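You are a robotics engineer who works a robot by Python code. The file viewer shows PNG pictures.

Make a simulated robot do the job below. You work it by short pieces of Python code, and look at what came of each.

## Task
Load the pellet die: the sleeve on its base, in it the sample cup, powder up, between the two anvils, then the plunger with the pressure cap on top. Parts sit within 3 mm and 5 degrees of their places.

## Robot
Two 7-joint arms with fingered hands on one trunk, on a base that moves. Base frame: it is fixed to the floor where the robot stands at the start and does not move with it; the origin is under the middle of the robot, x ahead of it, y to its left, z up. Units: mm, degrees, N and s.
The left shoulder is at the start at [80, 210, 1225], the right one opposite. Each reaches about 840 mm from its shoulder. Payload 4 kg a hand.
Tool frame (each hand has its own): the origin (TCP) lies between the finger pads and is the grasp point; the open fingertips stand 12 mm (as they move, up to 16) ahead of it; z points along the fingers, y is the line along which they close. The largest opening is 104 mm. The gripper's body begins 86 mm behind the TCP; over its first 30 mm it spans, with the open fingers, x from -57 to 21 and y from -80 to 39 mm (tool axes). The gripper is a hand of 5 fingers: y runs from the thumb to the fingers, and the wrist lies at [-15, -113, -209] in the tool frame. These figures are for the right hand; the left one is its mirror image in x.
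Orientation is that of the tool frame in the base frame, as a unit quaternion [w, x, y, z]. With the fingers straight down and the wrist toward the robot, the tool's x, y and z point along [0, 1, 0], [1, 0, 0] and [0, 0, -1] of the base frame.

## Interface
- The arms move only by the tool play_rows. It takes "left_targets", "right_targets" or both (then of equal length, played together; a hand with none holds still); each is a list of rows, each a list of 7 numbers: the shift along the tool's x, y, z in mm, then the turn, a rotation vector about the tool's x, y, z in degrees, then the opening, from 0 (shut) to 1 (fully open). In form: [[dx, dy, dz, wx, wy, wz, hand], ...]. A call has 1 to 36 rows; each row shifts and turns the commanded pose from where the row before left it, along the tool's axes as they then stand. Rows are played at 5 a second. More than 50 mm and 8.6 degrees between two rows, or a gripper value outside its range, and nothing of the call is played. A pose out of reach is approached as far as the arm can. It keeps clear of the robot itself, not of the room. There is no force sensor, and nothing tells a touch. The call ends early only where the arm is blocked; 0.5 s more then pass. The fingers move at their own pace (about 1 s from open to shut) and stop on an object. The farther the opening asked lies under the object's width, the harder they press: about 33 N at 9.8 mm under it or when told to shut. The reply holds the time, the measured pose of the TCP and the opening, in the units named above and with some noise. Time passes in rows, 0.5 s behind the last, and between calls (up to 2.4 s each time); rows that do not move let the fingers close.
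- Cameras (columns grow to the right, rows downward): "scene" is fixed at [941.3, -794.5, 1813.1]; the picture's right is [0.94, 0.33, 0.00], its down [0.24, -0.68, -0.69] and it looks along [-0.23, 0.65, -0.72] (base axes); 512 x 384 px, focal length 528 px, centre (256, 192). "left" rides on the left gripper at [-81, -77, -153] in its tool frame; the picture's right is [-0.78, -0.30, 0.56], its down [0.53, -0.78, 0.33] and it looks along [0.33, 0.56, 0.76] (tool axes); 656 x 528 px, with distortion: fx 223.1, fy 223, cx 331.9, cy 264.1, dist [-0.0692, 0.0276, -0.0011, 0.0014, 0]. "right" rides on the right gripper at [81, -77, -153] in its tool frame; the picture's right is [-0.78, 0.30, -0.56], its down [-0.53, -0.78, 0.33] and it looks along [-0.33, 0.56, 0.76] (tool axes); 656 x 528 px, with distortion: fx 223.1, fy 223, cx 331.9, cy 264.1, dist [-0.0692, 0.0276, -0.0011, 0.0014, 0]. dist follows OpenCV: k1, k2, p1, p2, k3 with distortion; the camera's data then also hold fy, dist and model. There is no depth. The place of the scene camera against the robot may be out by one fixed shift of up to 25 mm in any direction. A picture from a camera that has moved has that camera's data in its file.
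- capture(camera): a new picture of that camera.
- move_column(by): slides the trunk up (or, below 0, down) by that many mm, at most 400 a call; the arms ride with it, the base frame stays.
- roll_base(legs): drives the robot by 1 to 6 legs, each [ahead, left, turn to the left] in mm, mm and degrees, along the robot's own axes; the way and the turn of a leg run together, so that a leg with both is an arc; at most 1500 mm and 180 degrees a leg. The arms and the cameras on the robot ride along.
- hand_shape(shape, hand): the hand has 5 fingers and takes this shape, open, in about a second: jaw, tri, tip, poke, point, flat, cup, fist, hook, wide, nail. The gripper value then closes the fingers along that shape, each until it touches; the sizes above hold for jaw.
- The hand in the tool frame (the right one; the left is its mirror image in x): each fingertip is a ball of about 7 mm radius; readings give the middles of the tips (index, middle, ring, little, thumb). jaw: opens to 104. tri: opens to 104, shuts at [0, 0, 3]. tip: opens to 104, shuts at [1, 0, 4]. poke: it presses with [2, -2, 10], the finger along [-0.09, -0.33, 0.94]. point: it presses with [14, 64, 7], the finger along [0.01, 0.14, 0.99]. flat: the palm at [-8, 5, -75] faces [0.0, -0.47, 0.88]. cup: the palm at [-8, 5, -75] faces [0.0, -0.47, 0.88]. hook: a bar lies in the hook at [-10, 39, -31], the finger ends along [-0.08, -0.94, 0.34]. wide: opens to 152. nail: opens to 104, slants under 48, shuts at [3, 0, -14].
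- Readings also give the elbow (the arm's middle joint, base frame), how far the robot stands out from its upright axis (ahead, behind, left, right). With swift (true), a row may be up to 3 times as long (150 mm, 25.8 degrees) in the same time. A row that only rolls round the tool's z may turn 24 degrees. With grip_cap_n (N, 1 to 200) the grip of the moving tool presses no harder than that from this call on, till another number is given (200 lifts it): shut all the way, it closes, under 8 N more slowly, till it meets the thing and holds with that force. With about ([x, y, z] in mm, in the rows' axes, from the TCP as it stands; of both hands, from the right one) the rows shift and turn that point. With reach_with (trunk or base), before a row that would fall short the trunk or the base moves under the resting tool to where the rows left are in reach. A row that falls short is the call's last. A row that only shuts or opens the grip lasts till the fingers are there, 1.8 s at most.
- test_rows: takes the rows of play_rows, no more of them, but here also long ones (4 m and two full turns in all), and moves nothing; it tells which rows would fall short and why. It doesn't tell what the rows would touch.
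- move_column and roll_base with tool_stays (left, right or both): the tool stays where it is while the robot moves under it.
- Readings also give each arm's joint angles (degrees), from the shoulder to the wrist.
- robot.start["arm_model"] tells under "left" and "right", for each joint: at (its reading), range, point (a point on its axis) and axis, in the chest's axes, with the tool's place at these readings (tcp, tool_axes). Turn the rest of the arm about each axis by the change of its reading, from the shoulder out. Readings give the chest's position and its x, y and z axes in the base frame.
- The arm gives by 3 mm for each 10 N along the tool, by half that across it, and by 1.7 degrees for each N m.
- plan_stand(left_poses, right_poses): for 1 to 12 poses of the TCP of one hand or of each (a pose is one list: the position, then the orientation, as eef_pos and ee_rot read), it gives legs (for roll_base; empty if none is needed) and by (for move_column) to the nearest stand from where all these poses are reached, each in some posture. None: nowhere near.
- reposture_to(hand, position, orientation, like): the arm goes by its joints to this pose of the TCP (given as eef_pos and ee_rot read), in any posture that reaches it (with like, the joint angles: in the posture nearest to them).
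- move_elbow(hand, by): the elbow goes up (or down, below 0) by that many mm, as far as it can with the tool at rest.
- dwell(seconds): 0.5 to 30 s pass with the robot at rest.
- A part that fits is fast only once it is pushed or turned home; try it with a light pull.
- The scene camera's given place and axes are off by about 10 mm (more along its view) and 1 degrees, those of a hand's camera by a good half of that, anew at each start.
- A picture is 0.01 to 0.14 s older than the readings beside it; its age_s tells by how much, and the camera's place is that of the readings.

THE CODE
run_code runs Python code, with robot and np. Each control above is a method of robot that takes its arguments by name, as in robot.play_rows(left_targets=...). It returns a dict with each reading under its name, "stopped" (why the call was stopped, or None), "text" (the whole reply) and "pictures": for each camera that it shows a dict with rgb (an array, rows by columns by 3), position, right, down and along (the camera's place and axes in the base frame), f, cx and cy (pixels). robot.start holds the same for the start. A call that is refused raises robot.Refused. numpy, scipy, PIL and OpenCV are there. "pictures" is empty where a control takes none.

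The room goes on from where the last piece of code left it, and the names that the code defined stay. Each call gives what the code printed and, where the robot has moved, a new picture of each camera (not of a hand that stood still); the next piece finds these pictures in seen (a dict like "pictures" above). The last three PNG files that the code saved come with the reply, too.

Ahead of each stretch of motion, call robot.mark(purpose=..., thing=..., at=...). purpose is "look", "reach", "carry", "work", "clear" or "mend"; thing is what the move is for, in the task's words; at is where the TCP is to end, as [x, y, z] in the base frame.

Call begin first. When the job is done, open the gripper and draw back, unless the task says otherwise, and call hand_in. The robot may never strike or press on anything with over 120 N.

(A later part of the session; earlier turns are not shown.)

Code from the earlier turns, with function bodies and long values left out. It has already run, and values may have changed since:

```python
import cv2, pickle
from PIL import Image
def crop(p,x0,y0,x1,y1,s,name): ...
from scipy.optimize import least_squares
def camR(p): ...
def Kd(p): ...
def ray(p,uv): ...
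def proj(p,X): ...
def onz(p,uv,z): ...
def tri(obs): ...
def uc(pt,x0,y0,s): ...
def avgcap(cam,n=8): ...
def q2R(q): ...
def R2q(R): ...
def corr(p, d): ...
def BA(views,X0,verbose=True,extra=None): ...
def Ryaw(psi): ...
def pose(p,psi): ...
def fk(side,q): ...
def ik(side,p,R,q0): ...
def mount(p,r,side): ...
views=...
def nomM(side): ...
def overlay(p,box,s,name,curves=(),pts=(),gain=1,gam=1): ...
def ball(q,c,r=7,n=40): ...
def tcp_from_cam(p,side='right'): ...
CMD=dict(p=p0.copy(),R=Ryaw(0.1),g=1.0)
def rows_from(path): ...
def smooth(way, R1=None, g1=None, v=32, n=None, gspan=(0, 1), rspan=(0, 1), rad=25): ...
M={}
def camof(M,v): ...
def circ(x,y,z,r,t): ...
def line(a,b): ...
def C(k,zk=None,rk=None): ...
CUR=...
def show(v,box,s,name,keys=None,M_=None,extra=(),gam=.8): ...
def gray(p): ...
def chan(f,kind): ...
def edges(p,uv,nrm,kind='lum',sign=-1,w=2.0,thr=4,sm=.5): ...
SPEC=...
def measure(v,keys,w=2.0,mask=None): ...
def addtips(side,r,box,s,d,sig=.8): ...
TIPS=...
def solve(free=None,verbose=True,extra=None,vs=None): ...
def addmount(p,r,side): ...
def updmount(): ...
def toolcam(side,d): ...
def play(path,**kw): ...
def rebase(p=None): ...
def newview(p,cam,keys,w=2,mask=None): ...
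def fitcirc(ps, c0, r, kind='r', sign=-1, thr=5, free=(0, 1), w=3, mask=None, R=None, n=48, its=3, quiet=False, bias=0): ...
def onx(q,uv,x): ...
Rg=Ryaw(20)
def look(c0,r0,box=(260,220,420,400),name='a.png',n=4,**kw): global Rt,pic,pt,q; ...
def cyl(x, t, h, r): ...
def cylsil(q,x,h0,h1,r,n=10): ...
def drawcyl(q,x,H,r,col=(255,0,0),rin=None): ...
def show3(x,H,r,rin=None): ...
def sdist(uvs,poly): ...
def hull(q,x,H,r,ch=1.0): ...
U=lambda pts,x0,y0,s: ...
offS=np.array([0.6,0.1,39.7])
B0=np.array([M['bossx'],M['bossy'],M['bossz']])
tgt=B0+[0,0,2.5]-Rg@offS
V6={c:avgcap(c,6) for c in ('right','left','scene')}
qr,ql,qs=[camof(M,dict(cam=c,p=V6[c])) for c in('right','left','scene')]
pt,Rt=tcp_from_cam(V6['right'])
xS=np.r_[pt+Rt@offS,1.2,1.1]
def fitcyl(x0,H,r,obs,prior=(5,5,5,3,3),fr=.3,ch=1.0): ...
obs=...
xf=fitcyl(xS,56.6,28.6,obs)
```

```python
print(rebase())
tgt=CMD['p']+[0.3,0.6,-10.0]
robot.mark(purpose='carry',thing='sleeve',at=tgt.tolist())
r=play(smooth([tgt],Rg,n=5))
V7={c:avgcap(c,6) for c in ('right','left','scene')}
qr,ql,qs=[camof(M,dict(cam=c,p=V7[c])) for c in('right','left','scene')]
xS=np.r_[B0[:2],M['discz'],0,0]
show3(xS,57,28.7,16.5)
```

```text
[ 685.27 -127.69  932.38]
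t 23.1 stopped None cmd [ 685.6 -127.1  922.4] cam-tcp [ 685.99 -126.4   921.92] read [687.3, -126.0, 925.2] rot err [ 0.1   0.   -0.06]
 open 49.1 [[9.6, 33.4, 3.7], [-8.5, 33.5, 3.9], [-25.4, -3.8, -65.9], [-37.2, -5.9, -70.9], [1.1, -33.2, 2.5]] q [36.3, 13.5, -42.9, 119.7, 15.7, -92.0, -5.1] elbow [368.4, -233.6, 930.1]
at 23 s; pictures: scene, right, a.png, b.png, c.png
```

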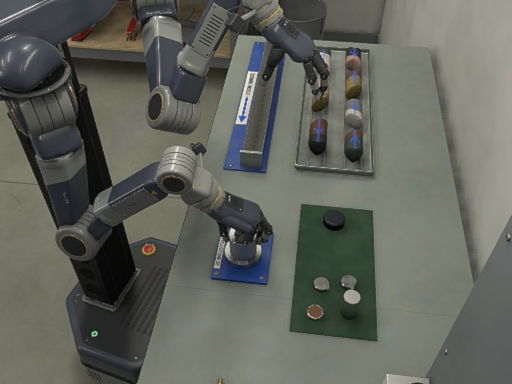

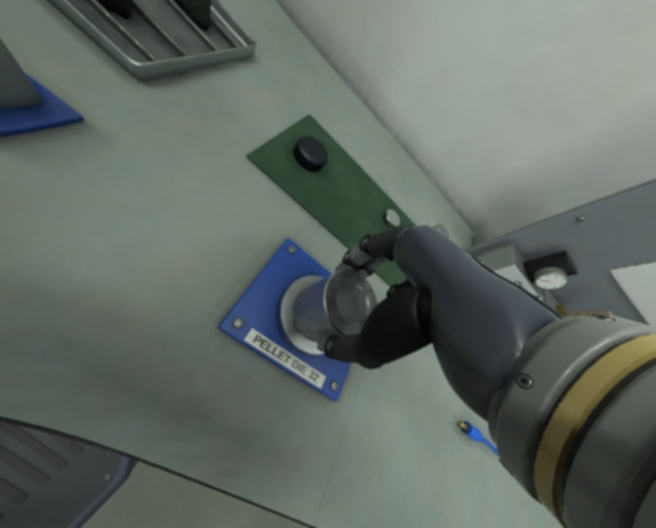

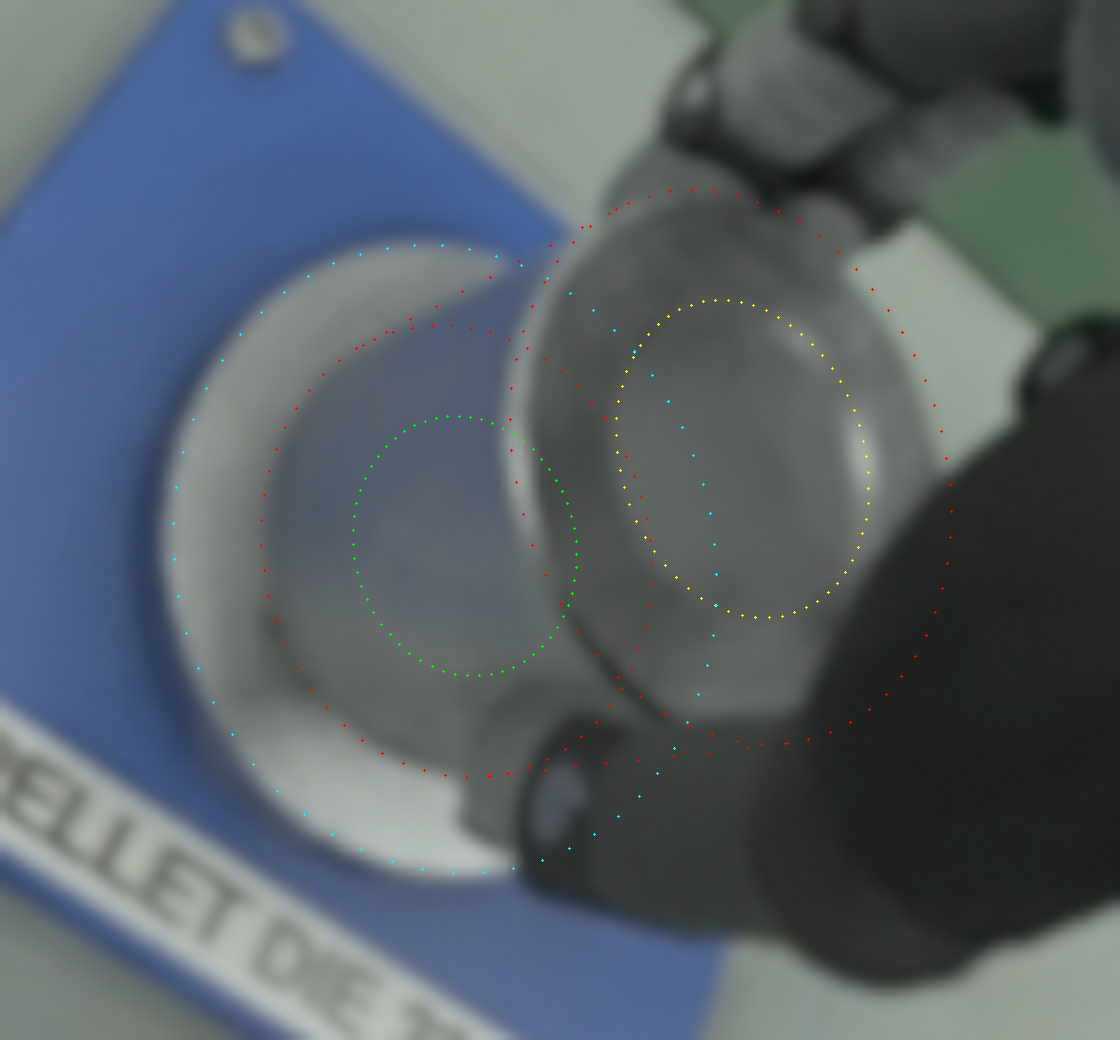

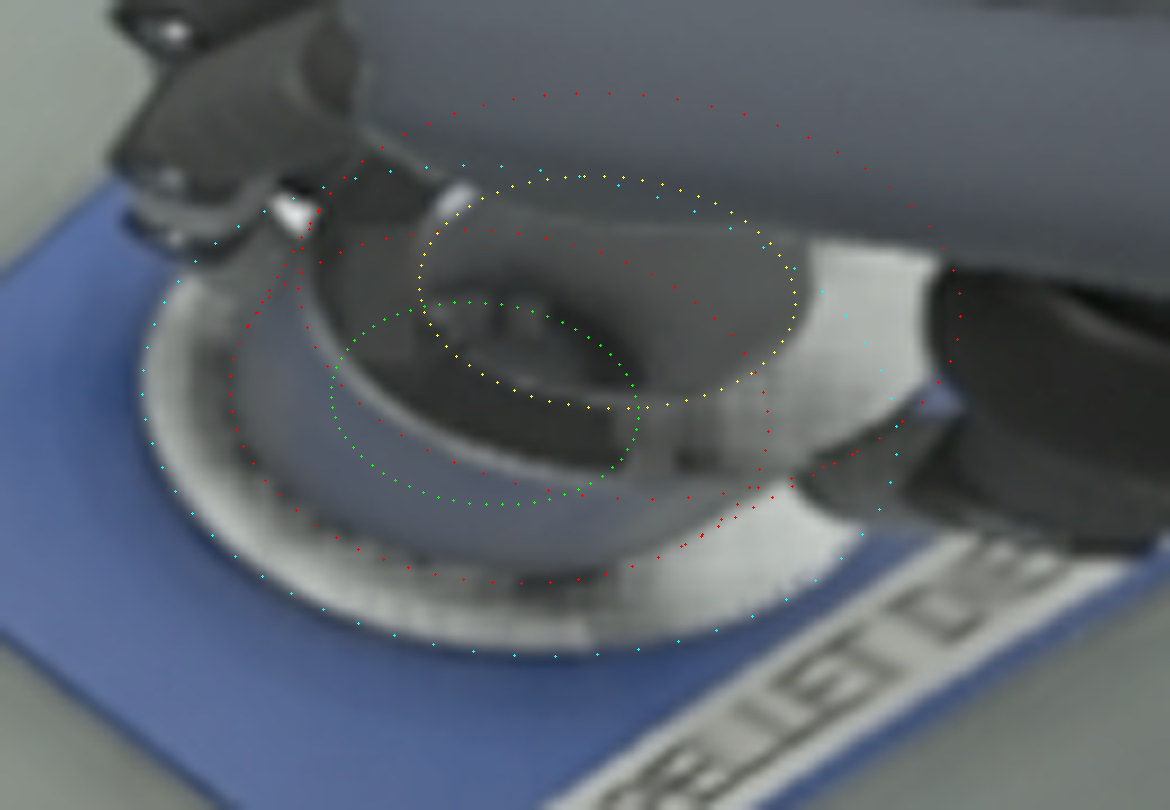

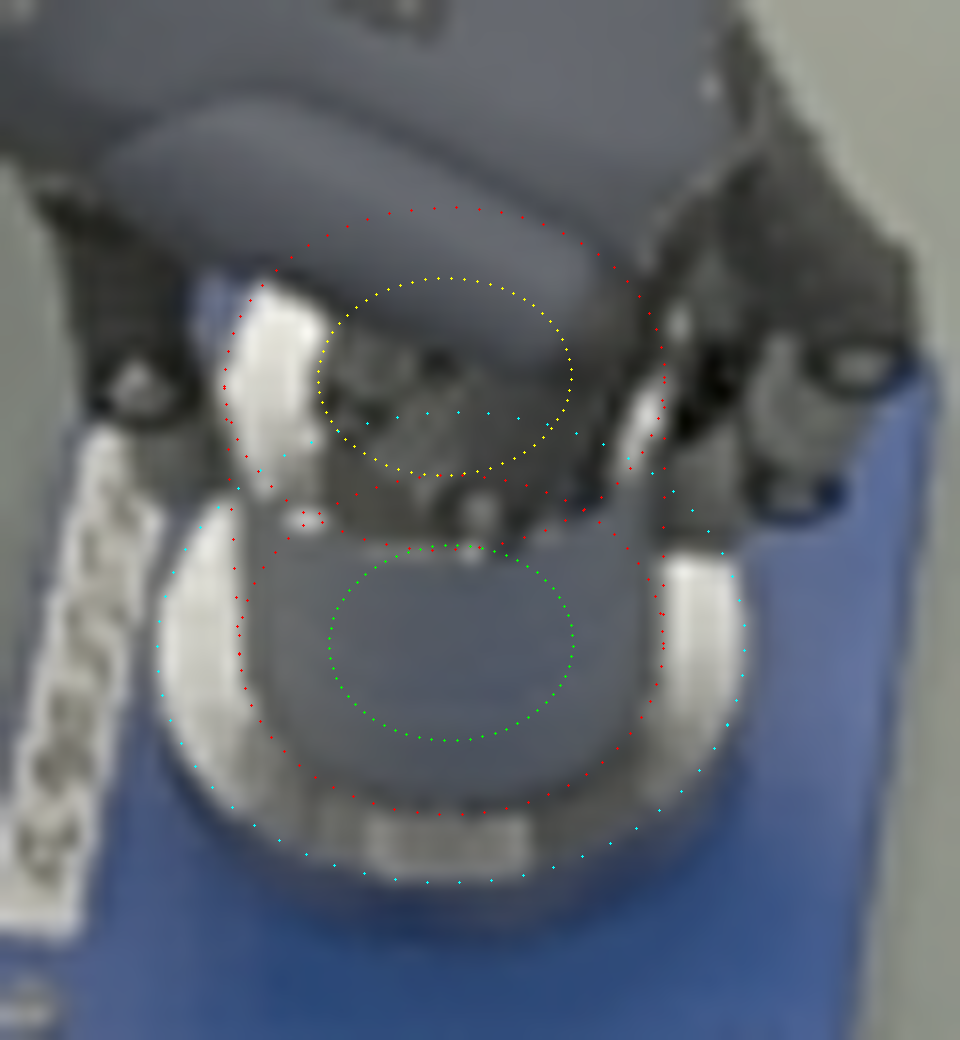

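```python
pt,Rt=tcp_from_cam(V7['right'])
def toolplane(q,uv,x):
    o=Rt.T@(q['position']-pt);d=Rt.T@ray(q,uv);return (o+d*(x-o[0])/d[0]).round()
for nm,uv in dict(pip=(480,510),dip=(365,385),low=(480,555),ringlow=(400,545),midpip=(860,365),middip=(795,495),thumb=(140,385)).items():
    print(nm,[toolplane(qs,uc(uv,215,210,16),x) for x in((-52,-45,-35,-28) if nm[:3]!='mid' and nm!='thumb' else (-16,-8))])
parts={k:np.array([M[k+'x'],M[k+'y']]) for k in('A','B','cup','plg','cap')}
for k in('A','B','cup'):
    for psi in(-35,-20,0,20,40,60):
        print(k,psi,{j:(Ryaw(psi).T@np.r_[parts[j]-parts[k],0])[:2].round().tolist() for j in('A','B','cup','plg') if j!=k})
```

```text
pip [array([-52.,   6., -54.]), array([-45.,   6., -45.]), array([-35.,   5., -32.]), array([-28.,   5., -23.])]
dip [array([-52.,  -8., -78.]), array([-45.,  -8., -70.]), array([-35.,  -9., -57.]), array([-28.,  -9., -48.])]
low [array([-52.,   6., -45.]), array([-45.,   6., -36.]), array([-35.,   5., -23.]), array([-28.,   5., -14.])]
ringlow [array([-52.,  -4., -47.]), array([-45.,  -4., -38.]), array([-35.,  -5., -25.]), array([-28.,  -5., -16.])]
midpip [array([-16.,  53., -38.]), array([ -8.,  54., -28.])]
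middip [array([-16.,  46., -11.]), array([-8., 46., -1.])]
thumb [array([-16., -38., -33.]), array([ -8., -39., -23.])]
A -35 {'B': [50.0, 28.0], 'cup': [-52.0, 43.0], 'plg': [4.0, 79.0]}
A -20 {'B': [41.0, 40.0], 'cup': [-61.0, 28.0], 'plg': [-16.0, 78.0]}
A 0 {'B': [25.0, 52.0], 'cup': [-67.0, 5.0], 'plg': [-42.0, 67.0]}
A 20 {'B': [6.0, 57.0], 'cup': [-65.0, -18.0], 'plg': [-62.0, 49.0]}
A 40 {'B': [-14.0, 56.0], 'cup': [-55.0, -39.0], 'plg': [-75.0, 25.0]}
A 60 {'B': [-32.0, 47.0], 'cup': [-38.0, -56.0], 'plg': [-79.0, -2.0]}
B -35 {'A': [-50.0, -28.0], 'cup': [-102.0, 15.0], 'plg': [-46.0, 51.0]}
B -20 {'A': [-41.0, -40.0], 'cup': [-103.0, -12.0], 'plg': [-57.0, 38.0]}
B 0 {'A': [-25.0, -52.0], 'cup': [-92.0, -46.0], 'plg': [-67.0, 16.0]}
B 20 {'A': [-6.0, -57.0], 'cup': [-71.0, -75.0], 'plg': [-68.0, -8.0]}
B 40 {'A': [14.0, -56.0], 'cup': [-41.0, -95.0], 'plg': [-61.0, -31.0]}
B 60 {'A': [32.0, -47.0], 'cup': [-6.0, -103.0], 'plg': [-47.0, -50.0]}
cup -35 {'A': [52.0, -43.0], 'B': [102.0, -15.0], 'plg': [57.0, 36.0]}
cup -20 {'A': [61.0, -28.0], 'B': [103.0, 12.0], 'plg': [45.0, 50.0]}
cup 0 {'A': [67.0, -5.0], 'B': [92.0, 46.0], 'plg': [26.0, 62.0]}
cup 20 {'A': [65.0, 18.0], 'B': [71.0, 75.0], 'plg': [3.0, 67.0]}
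cup 40 {'A': [55.0, 39.0], 'B': [41.0, 95.0], 'plg': [-20.0, 64.0]}
cup 60 {'A': [38.0, 56.0], 'B': [6.0, 103.0], 'plg': [-41.0, 53.0]}
at 23 s; pictures: none, as the robot has not moved
```

```python
print(rebase())
p0=CMD['p'].copy()
robot.mark(purpose='clear',thing='sleeve',at=(p0+[0,0,40]).tolist())
r=play([(p0,Rg,0.60),(p0,Rg,0.72)])
GZ=12.5
A0=np.array([M['Ax'],M['Ay'],M['mz']+GZ])
robot.mark(purpose='reach',thing='first anvil',at=A0.tolist())
path=smooth([p0+[0,0,48],[800,-140,965],A0+[0,0,50],A0+[0,0,19]],Rg,0.43,v=34,rad=28,gspan=(.4,.8))
print([(a.round().tolist(),round(float(g),2)) for a,_,g in path])
r=play(path)
V8={c:avgcap(c,6) for c in ('right','left','scene')}
v8=newview(V8['right'],'right',['e1','e2','e3','e4','cup'])
qr,ql,qs=[camof(M,dict(cam=c,p=V8[c])) for c in('right','left','scene')]
show3(xS,57,28.7,16.5)
xa=look([M['Ax'],M['Ay'],M['Az']],15.7,box=(270,235,420,385))
```

```text
[ 685.99 -126.4   921.92]
t 24.6 stopped None cmd [ 686.  -126.4  921.9] cam-tcp [ 688.62 -127.85  921.93] read [686.6, -126.9, 922.4] rot err [ 0.08 -0.16 -0.17]
 open 74.6 [[9.3, 45.0, 3.7], [-8.9, 44.7, 4.3], [-25.1, -5.8, -57.2], [-37.0, -7.9, -62.6], [0.0, -45.3, 3.2]] q [36.2, 13.3, -43.0, 119.5, 15.5, -91.7, -5.2] elbow [369.5, -235.5, 931.2]
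[([686.0, -126.0, 927.0], 0.72), ([686.0, -126.0, 941.0], 0.72), ([691.0, -127.0, 961.0], 0.72), ([715.0, -130.0, 969.0], 0.72), ([745.0, -133.0, 967.0], 0.71), ([777.0, -137.0, 966.0], 0.65), ([808.0, -141.0, 959.0], 0.59), ([834.0, -143.0, 944.0], 0.53), ([856.0, -145.0, 929.0], 0.47), ([867.0, -146.0, 911.0], 0.43), ([867.0, -146.0, 897.0], 0.43), ([867.0, -146.0, 892.0], 0.43)]
t 27.5 stopped None cmd [ 867.4 -145.7  892.3] cam-tcp [ 868.66 -145.34  892.51] read [868.1, -145.5, 893.2] rot err [-0.01 -0.17  0.19]
 open 43.0 [[9.0, 28.8, 4.4], [-9.1, 30.0, 4.3], [-24.5, -6.9, -54.9], [-35.9, -7.9, -61.8], [-0.7, -29.9, 3.6]] q [24.2, 41.6, -38.1, 75.6, 29.0, -71.6, -5.5] elbow [500.4, -276.6, 989.8]
circle [ 868.11 -145.38  873.43   15.7 ] n 42 rms 0.41
tool [ 0.19 -0.58 19.09]
at 27 s; pictures: scene, right, b.png, c.png, a.png
```

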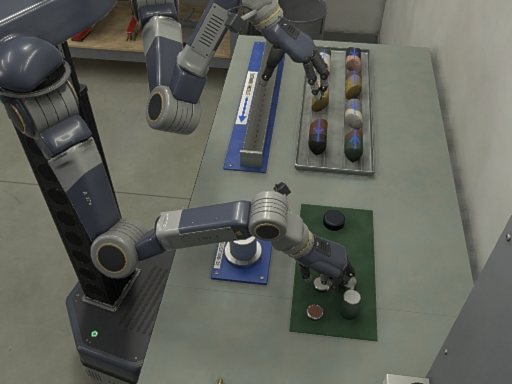

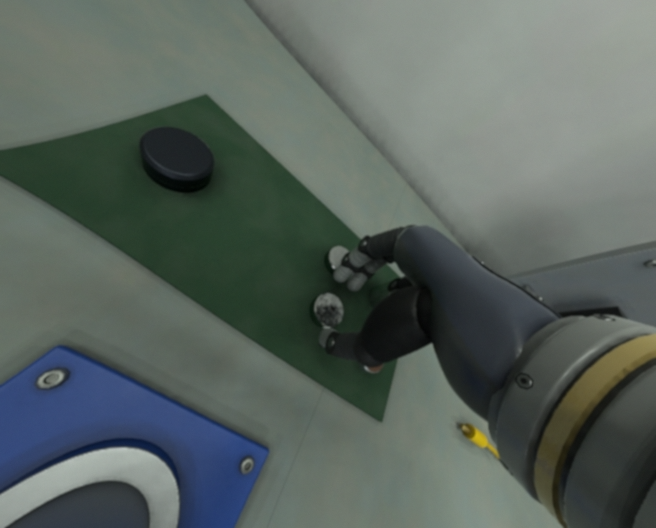

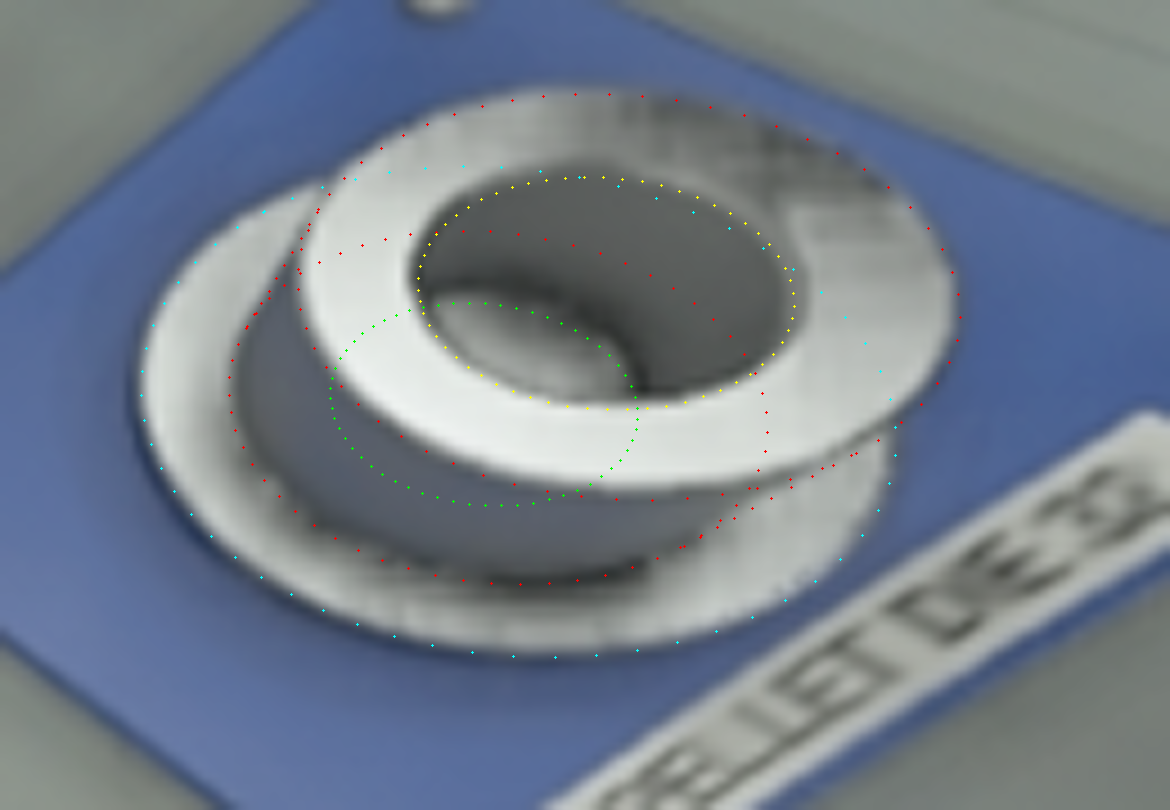

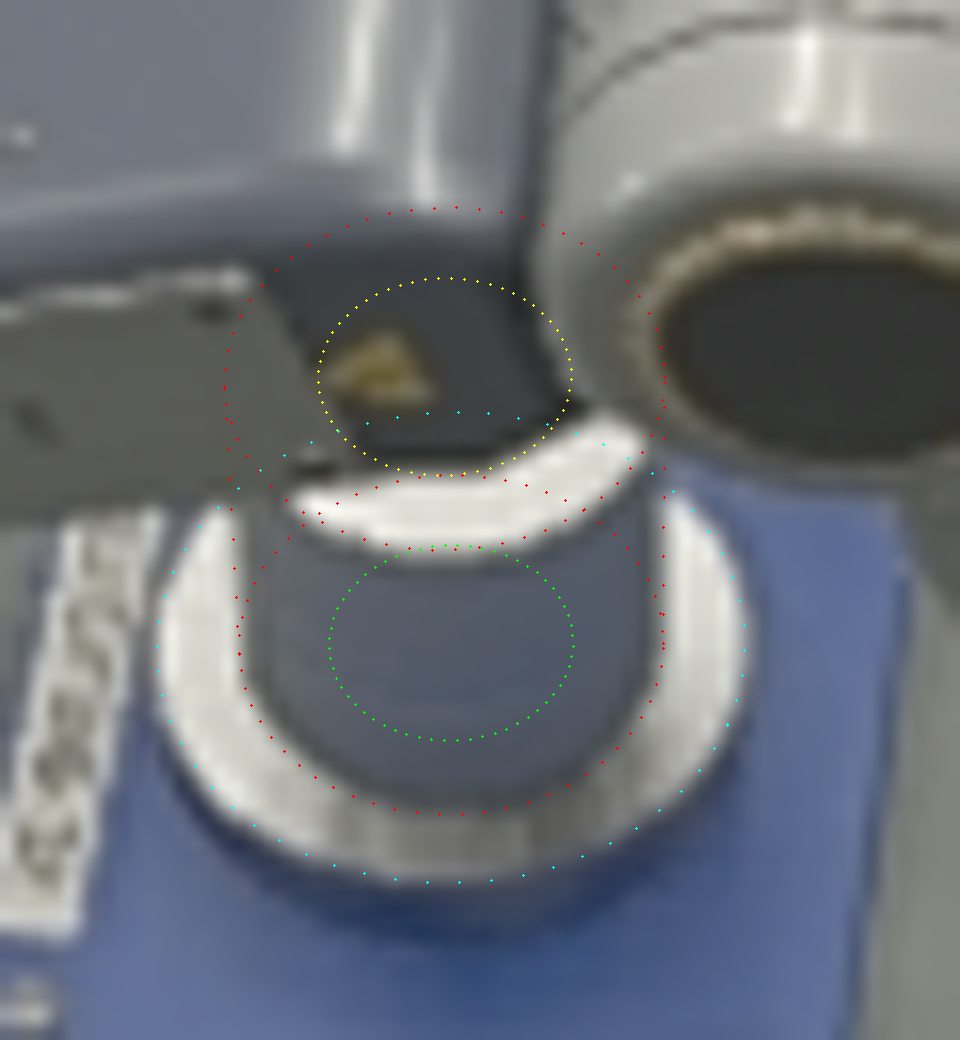

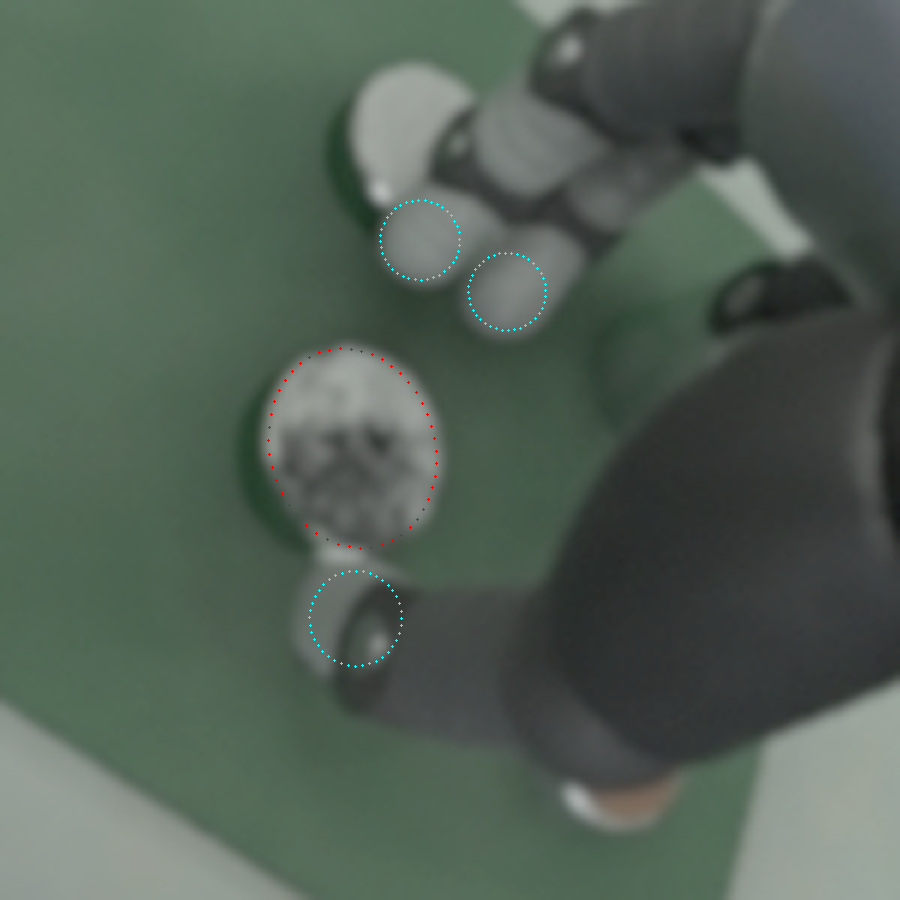

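```python
measure(v8,['e1','e2','e3','e4'],mask=None);v8['ed'].pop('cup',None)
v8['obs']={}
info=solve(verbose=False);print({k:a for k,a in info.items() if k[0] in(len(views)-1,)},{k:round(float(M[k]),2) for k in('mz','Ax','Ay','Az','bossx','bossy','discz')})
print(rebase())
GZ=13.0
tgt=np.array([(xa[0]+M['Ax'])/2,(xa[1]+M['Ay'])/2,M['mz']+GZ])-Rg@[-0.2,0.3,0]
robot.mark(purpose='reach',thing='first anvil',at=tgt.tolist())
r=play(smooth([tgt],Rg,0.41,n=4))
xa=look([M['Ax'],M['Ay'],M['Az']],15.7,box=(270,235,420,385))
crop(avgcap('scene',4),280,240,380,330,10,'b.png')
```

```text
{(10, 'e1'): (29, -0.04, 0.08), (10, 'e2'): (12, -0.0, 0.09), (10, 'e3'): (24, -0.12, 0.1)} {'mz': 861.29, 'Ax': 867.08, 'Ay': -145.53, 'Az': 873.88, 'bossx': 685.88, 'bossy': -126.78, 'discz': 881.82}
[ 868.66 -145.34  892.51]
t 28.7 stopped None cmd [ 867.2 -145.4  874.3] cam-tcp [ 866.18 -146.12  874.81] read [865.0, -145.0, 874.8] rot err [ 0.05 -0.14  0.18]
 open 42.0 [[8.5, 27.9, 4.1], [-8.2, 28.6, 3.9], [-24.5, -6.9, -54.9], [-35.9, -7.9, -61.8], [-0.7, -28.9, 2.5]] q [24.3, 39.7, -38.4, 74.7, 28.2, -69.2, -6.3] elbow [491.1, -274.6, 985.0]
circle [ 866.91 -146.94  873.88   15.7 ] n 43 rms 0.42
tool [-1.03  0.4   0.94]
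at 29 s; pictures: scene, right, a.png, b.png
```

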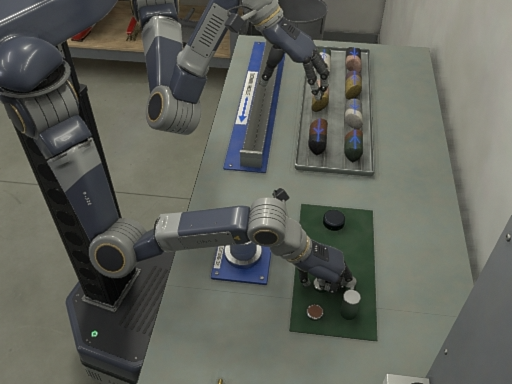

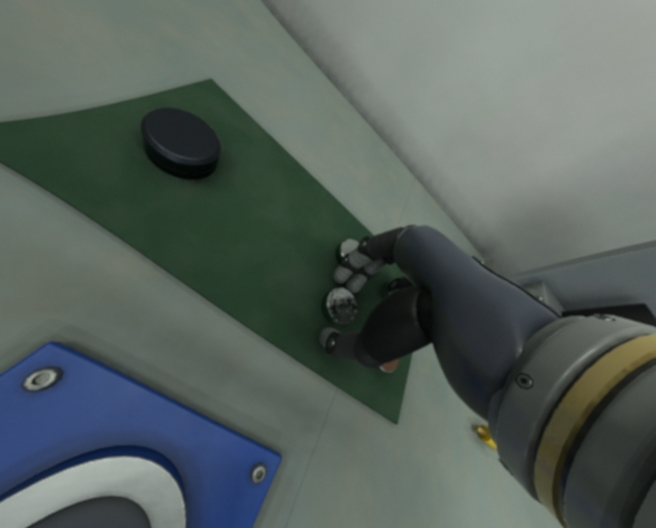

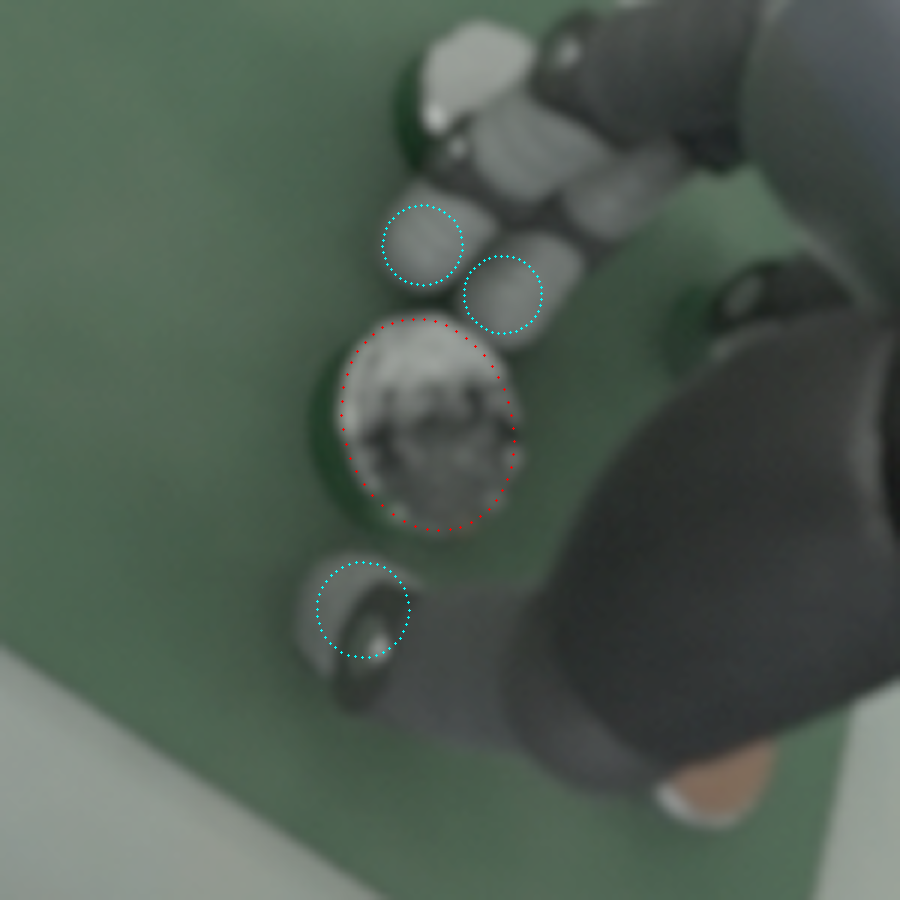

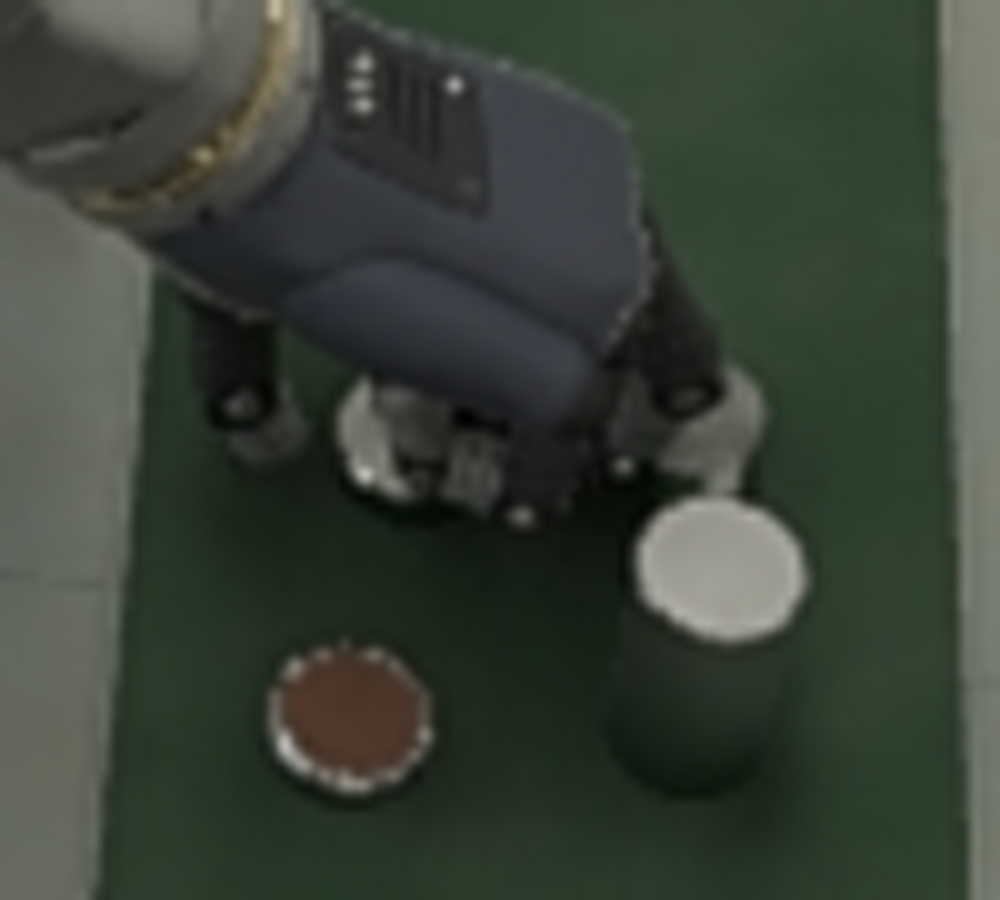

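```python
v9=newview(pic,'right',['e1','e2','e3','e4'])
for v in (v8,v9): measure(v,['e1','e2','e3','e4','disc'],w=3)
v8['obs']={'s_pp':np.array([52.3,378.5]),'s_mp':np.array([247.3,465.5])}
v9['obs']={'s_pp':np.array([41.5,379.5]),'s_mp':np.array([259.3,473.7])}
import inspect
ESIG=[.15]*3+[.03]*3
def solve(free=None,verbose=True,extra=None,vs=None):
    vs=vs or views
    keys=free or list(M);x0=np.array([M[k] for k in keys])
    def f(dx,parts=False):
        m=dict(M);m.update(zip(keys,x0+dx));r=[];info={}
        r+=[m['scene%d'%j]/s for j,s in enumerate([14,14,17,.7,.7,.7])]
        for c in('right','left'): r+=[m[c+str(j)]/s for j,s in enumerate([4,4,8,.5,.5,.5])]
        for i,v in enumerate(vs):
            q=camof(m,v)
            if 'id' in v: r+=[m[v['id']+'e%d'%j]/s for j,s in enumerate(ESIG)]
            ks=[k for k in v.get('obs',{}) if k[:2]=='s_']
            if ks:
                e=proj(q,[[m[k+'x'],m[k+'y'],m['sz']] for k in ks])-np.array([v['obs'][k] for k in ks]);r+=list((e/v.get('ssig',.3)).ravel());info[(i,'s')]=e.round(1).tolist()
            for k,(t,uv,n) in v.get('ed',{}).items():
                e=((proj(q,CUR[k](m,t))-uv)*n).sum(1)-m.get('b'+v['cam'],0)*(-SPEC[k][1])
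                r+=list(e/(.4 if k[0]=='e' or k=='disc' else .7));info[(i,k)]=(len(e),round(float(e.mean()),2),round(float(e.std()),2))
            if 'boss' in v.get('obs',{}): r+=list((proj(q,[m['bossx'],m['bossy'],m['bossz']])[0]-v['obs']['boss'])/.4)
            if 'cap' in v.get('obs',{}): r+=list((proj(q,[m['capx'],m['capy'],m['capz']])[0]-v['obs']['cap'])/.6)
        for j,(side,pt,uv,sg) in enumerate(TIPS):
            e=proj(toolcam(side,np.array([m[side+str(j)] for j in range(6)])),pt)[0]-uv;r+=list(e/sg);info[('tip',j)]=e.round(1)
        r+=[(m['bossr']-15.5),(m['capr']-23),(m['Az']-m['Bz'])/.1,(m['Ar']-m['Br'])/.1]+[m.get('b'+c,0)/.3 for c in('scene','right','left')]
        if extra: r+=list(extra(m))
        return info if parts else np.array(r)
    def J(d):
        f0=f(d);return np.array([(f(d+e)-f0)/1e-3 for e in np.eye(len(d))*1e-3]).T
    s=least_squares(f,np.zeros(len(keys)),J,loss='soft_l1',f_scale=1,max_nfev=12)
    info=f(s.x,True);M.update(zip(keys,x0+s.x));sd=np.sqrt(np.diag(np.linalg.pinv(s.jac.T@s.jac)))
    if verbose:
        print('cost',round(s.cost,1));print(', '.join('%s %.2f(%.2f)'%(k,M[k],a) for k,a in zip(keys,sd) if not(k[0]=='v' and 'e' in k) and k[:2] not in('m_','s_')))
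    return info
v8['ssig']=v9['ssig']=1.
def showE():
    for v in views:
        if 'id' in v:
            e=np.array([M[v['id']+'e%d'%j] for j in range(6)]);A=camR(v['p']).T
            print(v['id'],v['cam'],(A@e[:3]).round(2),(A@e[3:]).round(2))
for sg in([.15]*3+[.03]*3,[.7]*3+[.1]*3):
    ESIG=sg;info=solve();showE()
print({k:a for k,a in info.items() if k[0] in(10,11,'tip')})
```

```text
cost 250.9
mz 861.73(0.95), sz 870.62(0.96), bossx 685.67(0.76), bossy -126.94(0.44), bossz 889.79(1.19), bossr 15.50(1.00), capx 846.54(1.00), capy 32.27(0.71), capz 881.74(1.47), capr 23.00(1.00), slvx 899.89(0.87), slvy -52.51(0.46), slvz 918.21(0.96), slvr 28.78(0.14), Ax 866.74(0.88), Ay -145.61(0.48), Az 874.27(0.96), Ar 15.90(0.11), Bx 918.33(0.93), By -120.73(0.51), Bz 874.27(0.96), Br 15.86(0.13), cupx 872.14(0.91), cupy -212.94(0.51), cupz 873.82(0.96), cupr 14.24(0.11), plgx 934.05(0.98), plgy -187.32(0.55), plgz 922.00(1.00), plgr 15.56(0.22), borer 16.22(0.13), borez 917.78(0.95), discr 39.71(0.07), discz 882.27(0.95), scene0 15.05(2.74), scene1 -1.71(2.13), scene2 26.71(1.43), scene3 -0.31(0.10), scene4 -0.26(0.13), scene5 -0.57(0.08), right0 -6.72(0.46), right1 -1.25(0.44), right2 -9.55(1.00), right3 -0.33(0.05), right4 -0.30(0.04), right5 -0.26(0.04), left0 -0.28(0.56), left1 1.39(0.58), left2 9.28(0.97), left3 -0.09(0.06), left4 0.15(0.08), left5 1.05(0.07), bscene -0.07(0.05), bright -0.16(0.05), bleft -0.05(0.04)
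v1 right [-0.02 -0.01  0.02] [-0.02  0.05 -0.02]
v2 left [0.08 0.04 0.07] [-0.01 -0.05  0.05]
v3 right [0.13 0.12 0.09] [ 0.01 -0.03 -0.02]
v4 left [-0.15 -0.05 -0.03] [-0.02  0.13  0.03]
v5 right [ 0.11 -0.1   0.66] [ 0.02 -0.03 -0.01]
v6 right [-0.27 -0.52 -0.31] [ 0.05  0.   -0.08]
v7 right [-0.15 -0.13 -0.02] [-0.06  0.07 -0.08]
v8 right [-0.02  0.02  0.43] [ 0.06 -0.07  0.08]
v9 left [ 0.04  0.02 -0.05] [ 0.01 -0.01 -0.02]
v10 right [ 0.03 -0.61 -1.19] [-0.05  0.02  0.04]
v11 right [ 0.14  0.55 -1.23] [ 0.   -0.    0.06]
cost 185.2
mz 860.90(1.44), sz 870.29(1.44), bossx 685.77(0.98), bossy -126.97(0.64), bossz 889.47(1.59), bossr 15.50(1.00), capx 846.79(1.31), capy 32.41(0.80), capz 880.99(1.80), capr 23.00(1.00), slvx 900.17(1.24), slvy -52.52(0.62), slvz 917.63(1.37), slvr 28.75(0.15), Ax 866.94(1.22), Ay -145.66(0.68), Az 873.56(1.43), Ar 15.85(0.11), Bx 918.52(1.32), By -120.71(0.70), Bz 873.55(1.43), Br 15.80(0.14), cupx 872.35(1.26), cupy -212.99(0.76), cupz 873.10(1.43), cupr 14.19(0.12), plgx 934.38(1.37), plgy -187.35(0.79), plgz 921.30(1.40), plgr 15.52(0.23), borer 16.28(0.14), borez 917.15(1.37), discr 39.71(0.11), discz 881.87(1.42), scene0 16.22(3.23), scene1 -1.34(2.30), scene2 26.13(2.43), scene3 -0.31(0.10), scene4 -0.31(0.16), scene5 -0.52(0.11), right0 -6.47(0.55), right1 -1.45(0.54), right2 -9.17(1.37), right3 -0.37(0.09), right4 -0.36(0.07), right5 -0.29(0.10), left0 -0.45(0.64), left1 0.63(0.75), left2 9.56(1.27), left3 -0.20(0.11), left4 0.20(0.11), left5 1.08(0.12), bscene -0.09(0.05), bright -0.19(0.06), bleft -0.09(0.05)
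v1 right [0.32 0.12 1.29] [-0.09  0.14 -0.  ]
v2 left [0.09 0.22 0.55] [-0.04 -0.04  0.05]
v3 right [0.35 0.48 0.2 ] [-0.04 -0.02 -0.03]
v4 left [-0.43 -0.22 -0.14] [0.02 0.09 0.03]
v5 right [ 0.14 -0.39  0.62] [ 0.11 -0.03 -0.02]
v6 right [-0.26 -0.72 -0.52] [ 0.14  0.01 -0.1 ]
v7 right [-0.4  -0.06 -0.3 ] [-0.03  0.05 -0.09]
v8 right [0.03 0.15 1.48] [0.03 0.07 0.07]
v9 left [ 0.29  0.13 -0.44] [ 0.04 -0.01 -0.09]
v10 right [-0.25 -0.56 -1.68] [-0.04 -0.02  0.05]
v11 right [-0.29  1.05 -1.85] [-0.05 -0.09  0.06]
{(10, 's'): [[-2.0, -0.3], [-0.6, -0.1]], (10, 'e1'): (29, 0.01, 0.08), (10, 'e2'): (12, -0.03, 0.07), (10, 'e3'): (24, 0.04, 0.09), (10, 'e4'): (28, -0.01, 0.06), (10, 'disc'): (10, 0.01, 0.06), (11, 's'): [[-1.9, -0.8], [-0.9, 0.2]], (11, 'e1'): (29, -0.0, 0.08), (11, 'e2'): (13, -0.03, 0.04), (11, 'e3'): (21, 0.04, 0.07), (11, 'e4'): (27, -0.01, 0.05), ('tip', 0): array([ 0.3, -0.2]), ('tip', 1): array([-0.1,  0.3]), ('tip', 2): array([-0.6, -0.7]), ('tip', 3): array([-0.2,  1. ]), ('tip', 4): array([-0.1, -1.2]), ('tip', 5): array([0.1, 0.6]), ('tip', 6): array([ 0.5, -1.3])}
at 29 s; pictures: none, as the robot has not moved
```

```python
p0=CMD['p']+Rg@[-0.5,0.4,-1.3]
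robot.mark(purpose='reach',thing='first anvil',at=p0.tolist())
r=play([(p0,Rg,0.36),(p0,Rg,0.19)],grip_cap_n=6)
picA0=avgcap('right',4)
robot.mark(purpose='carry',thing='first anvil',at=[686,-127,950])
r=play([(p0+[0,0,z],Rg,0.19) for z in(3,10,18)])
picA1=avgcap('right',6)
ims=[overlay(a,(300,250,390,360),7,None,gam=.6) for a in(picA0,picA1)]
Image.fromarray(np.hstack(ims)).save('a.png')
crop(avgcap('scene',4),280,235,380,325,10,'b.png')
```

```text
t 29.6 stopped None cmd [ 867.8 -145.7  875.6] cam-tcp [ 868.8  -146.07  873.45] read [867.9, -145.7, 874.8] rot err [ 0.07 -0.17  0.24]
 open 33.2 [[8.9, 21.9, 2.9], [-8.6, 22.1, 3.3], [-25.7, -7.1, -59.8], [-36.4, -8.1, -65.9], [-0.6, -20.5, 2.6]] q [24.3, 39.9, -38.3, 74.4, 28.4, -69.1, -6.4] elbow [489.9, -275.5, 984.9]
t 30.6 stopped None cmd [ 867.8 -145.7  893.6] cam-tcp [ 866.04 -146.13  893.69] read [867.9, -146.4, 894.1] rot err [ 0.05 -0.18  0.24]
 open 26.6 [[8.8, 21.2, 4.4], [-9.2, 20.7, 4.3], [-25.1, -5.7, -64.7], [-37.3, -4.9, -70.1], [1.4, -20.0, 3.8]] q [24.3, 41.3, -37.7, 76.4, 28.7, -72.1, -5.6] elbow [498.2, -277.7, 988.2]
at 31 s; pictures: scene, right, a.png, b.png
```

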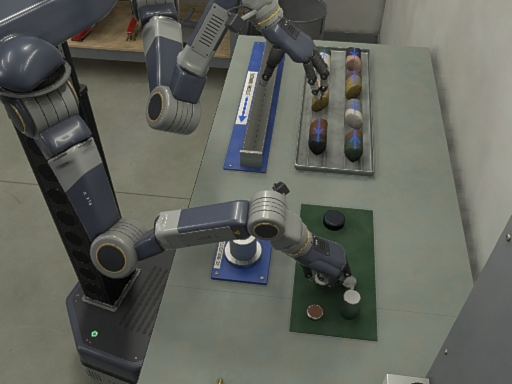

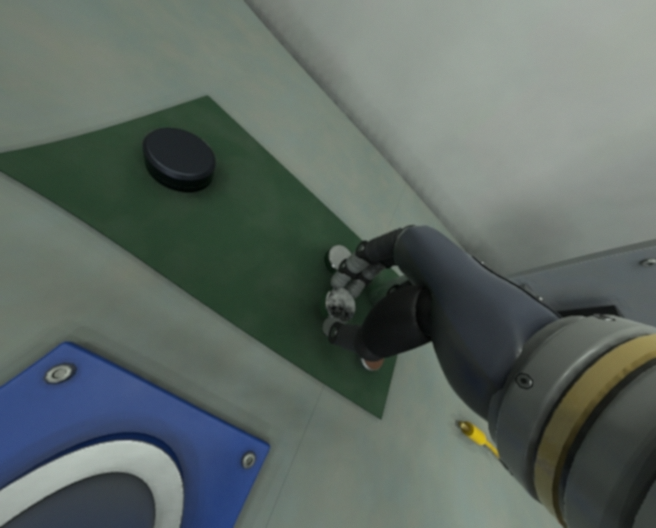

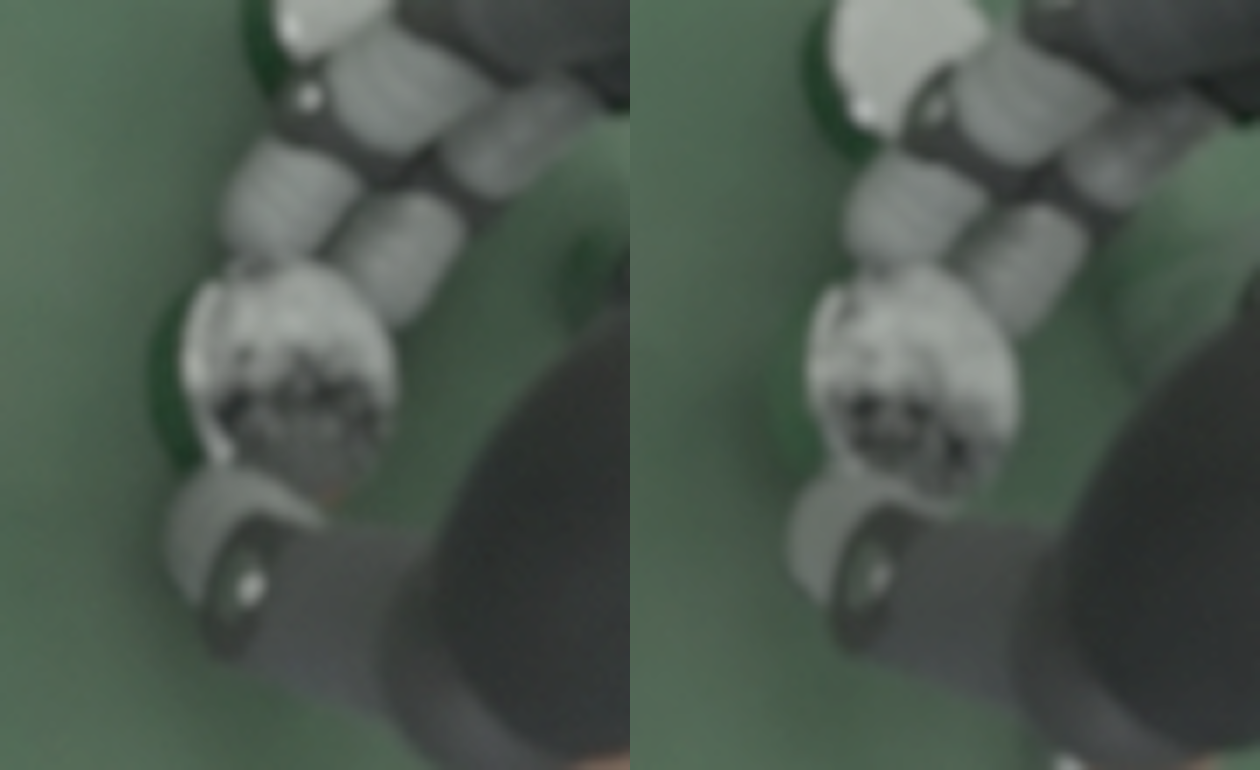

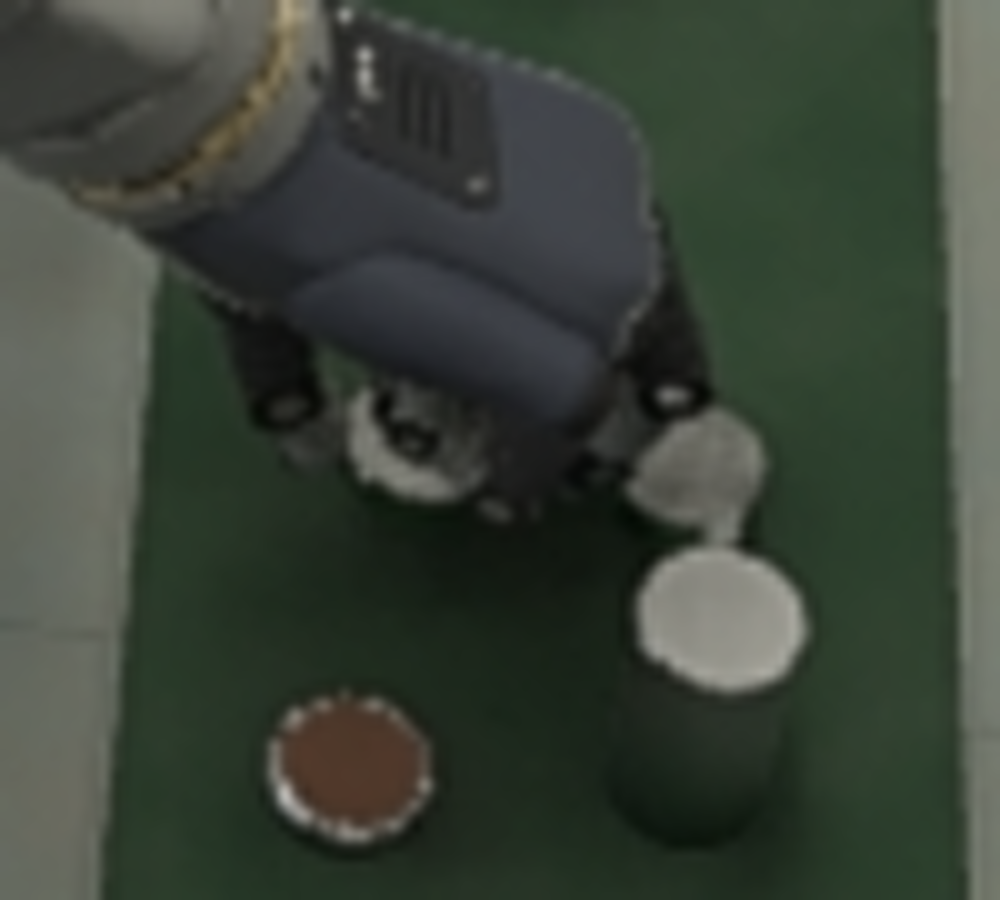

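```python
TOP=np.array([M['bossx'],M['bossy'],M['discz']+56.7])
offA=np.array([-0.3,0.4,13.2])
tgt=TOP+[0,0,8]-Rg@offA
p0=CMD['p'].copy()
robot.mark(purpose='carry',thing='first anvil',at=(tgt-[0,0,10]).tolist())
path=smooth([[835,-142,965],[715,-130,975],tgt],Rg,None,v=30,rad=35)
print([a.round().tolist() for a,_,g in path])
r=play(path)
def snap(n=6):
    global W,qr,ql,qs,pt,Rt
    W={c:avgcap(c,n) for c in ('right','left','scene')}
    qr,ql,qs=[camof(M,dict(cam=c,p=W[c])) for c in('right','left','scene')];pt,Rt=tcp_from_cam(W['right'])
snap()
BX={'r':((285,255,385,365),10),'l':((535,225,655,310),10),'s':((220,205,270,260),18)}
def view3(cv=None,gam=.7):
    for k,q,nm in(('r',qr,'a.png'),('l',ql,'b.png'),('s',qs,'c.png')):
        overlay(q,BX[k][0],BX[k][1],nm,cv(q) if cv else (),gam=gam)
view3()
```

```text
[[866.0, -145.0, 898.0], [861.0, -145.0, 909.0], [853.0, -144.0, 926.0], [842.0, -143.0, 946.0], [822.0, -141.0, 962.0], [795.0, -138.0, 968.0], [767.0, -135.0, 971.0], [741.0, -133.0, 973.0], [718.0, -130.0, 972.0], [700.0, -128.0, 967.0], [689.0, -127.0, 962.0], [685.0, -127.0, 960.0]]
t 33.5 stopped None cmd [ 685.3 -126.8  959.8] cam-tcp [ 687.07 -126.47  956.94] read [685.9, -125.9, 959.0] rot err [-0.13  0.4  -0.21]
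 open 26.4 [[8.8, 21.2, 4.4], [-9.2, 20.7, 4.3], [-25.1, -5.7, -64.7], [-37.3, -4.9, -70.1], [1.4, -20.0, 3.8]] q [34.3, 22.0, -42.7, 121.5, 20.0, -99.2, 1.4] elbow [403.2, -256.9, 940.2]
at 33 s; pictures: scene, right, a.png, b.png, c.png
```

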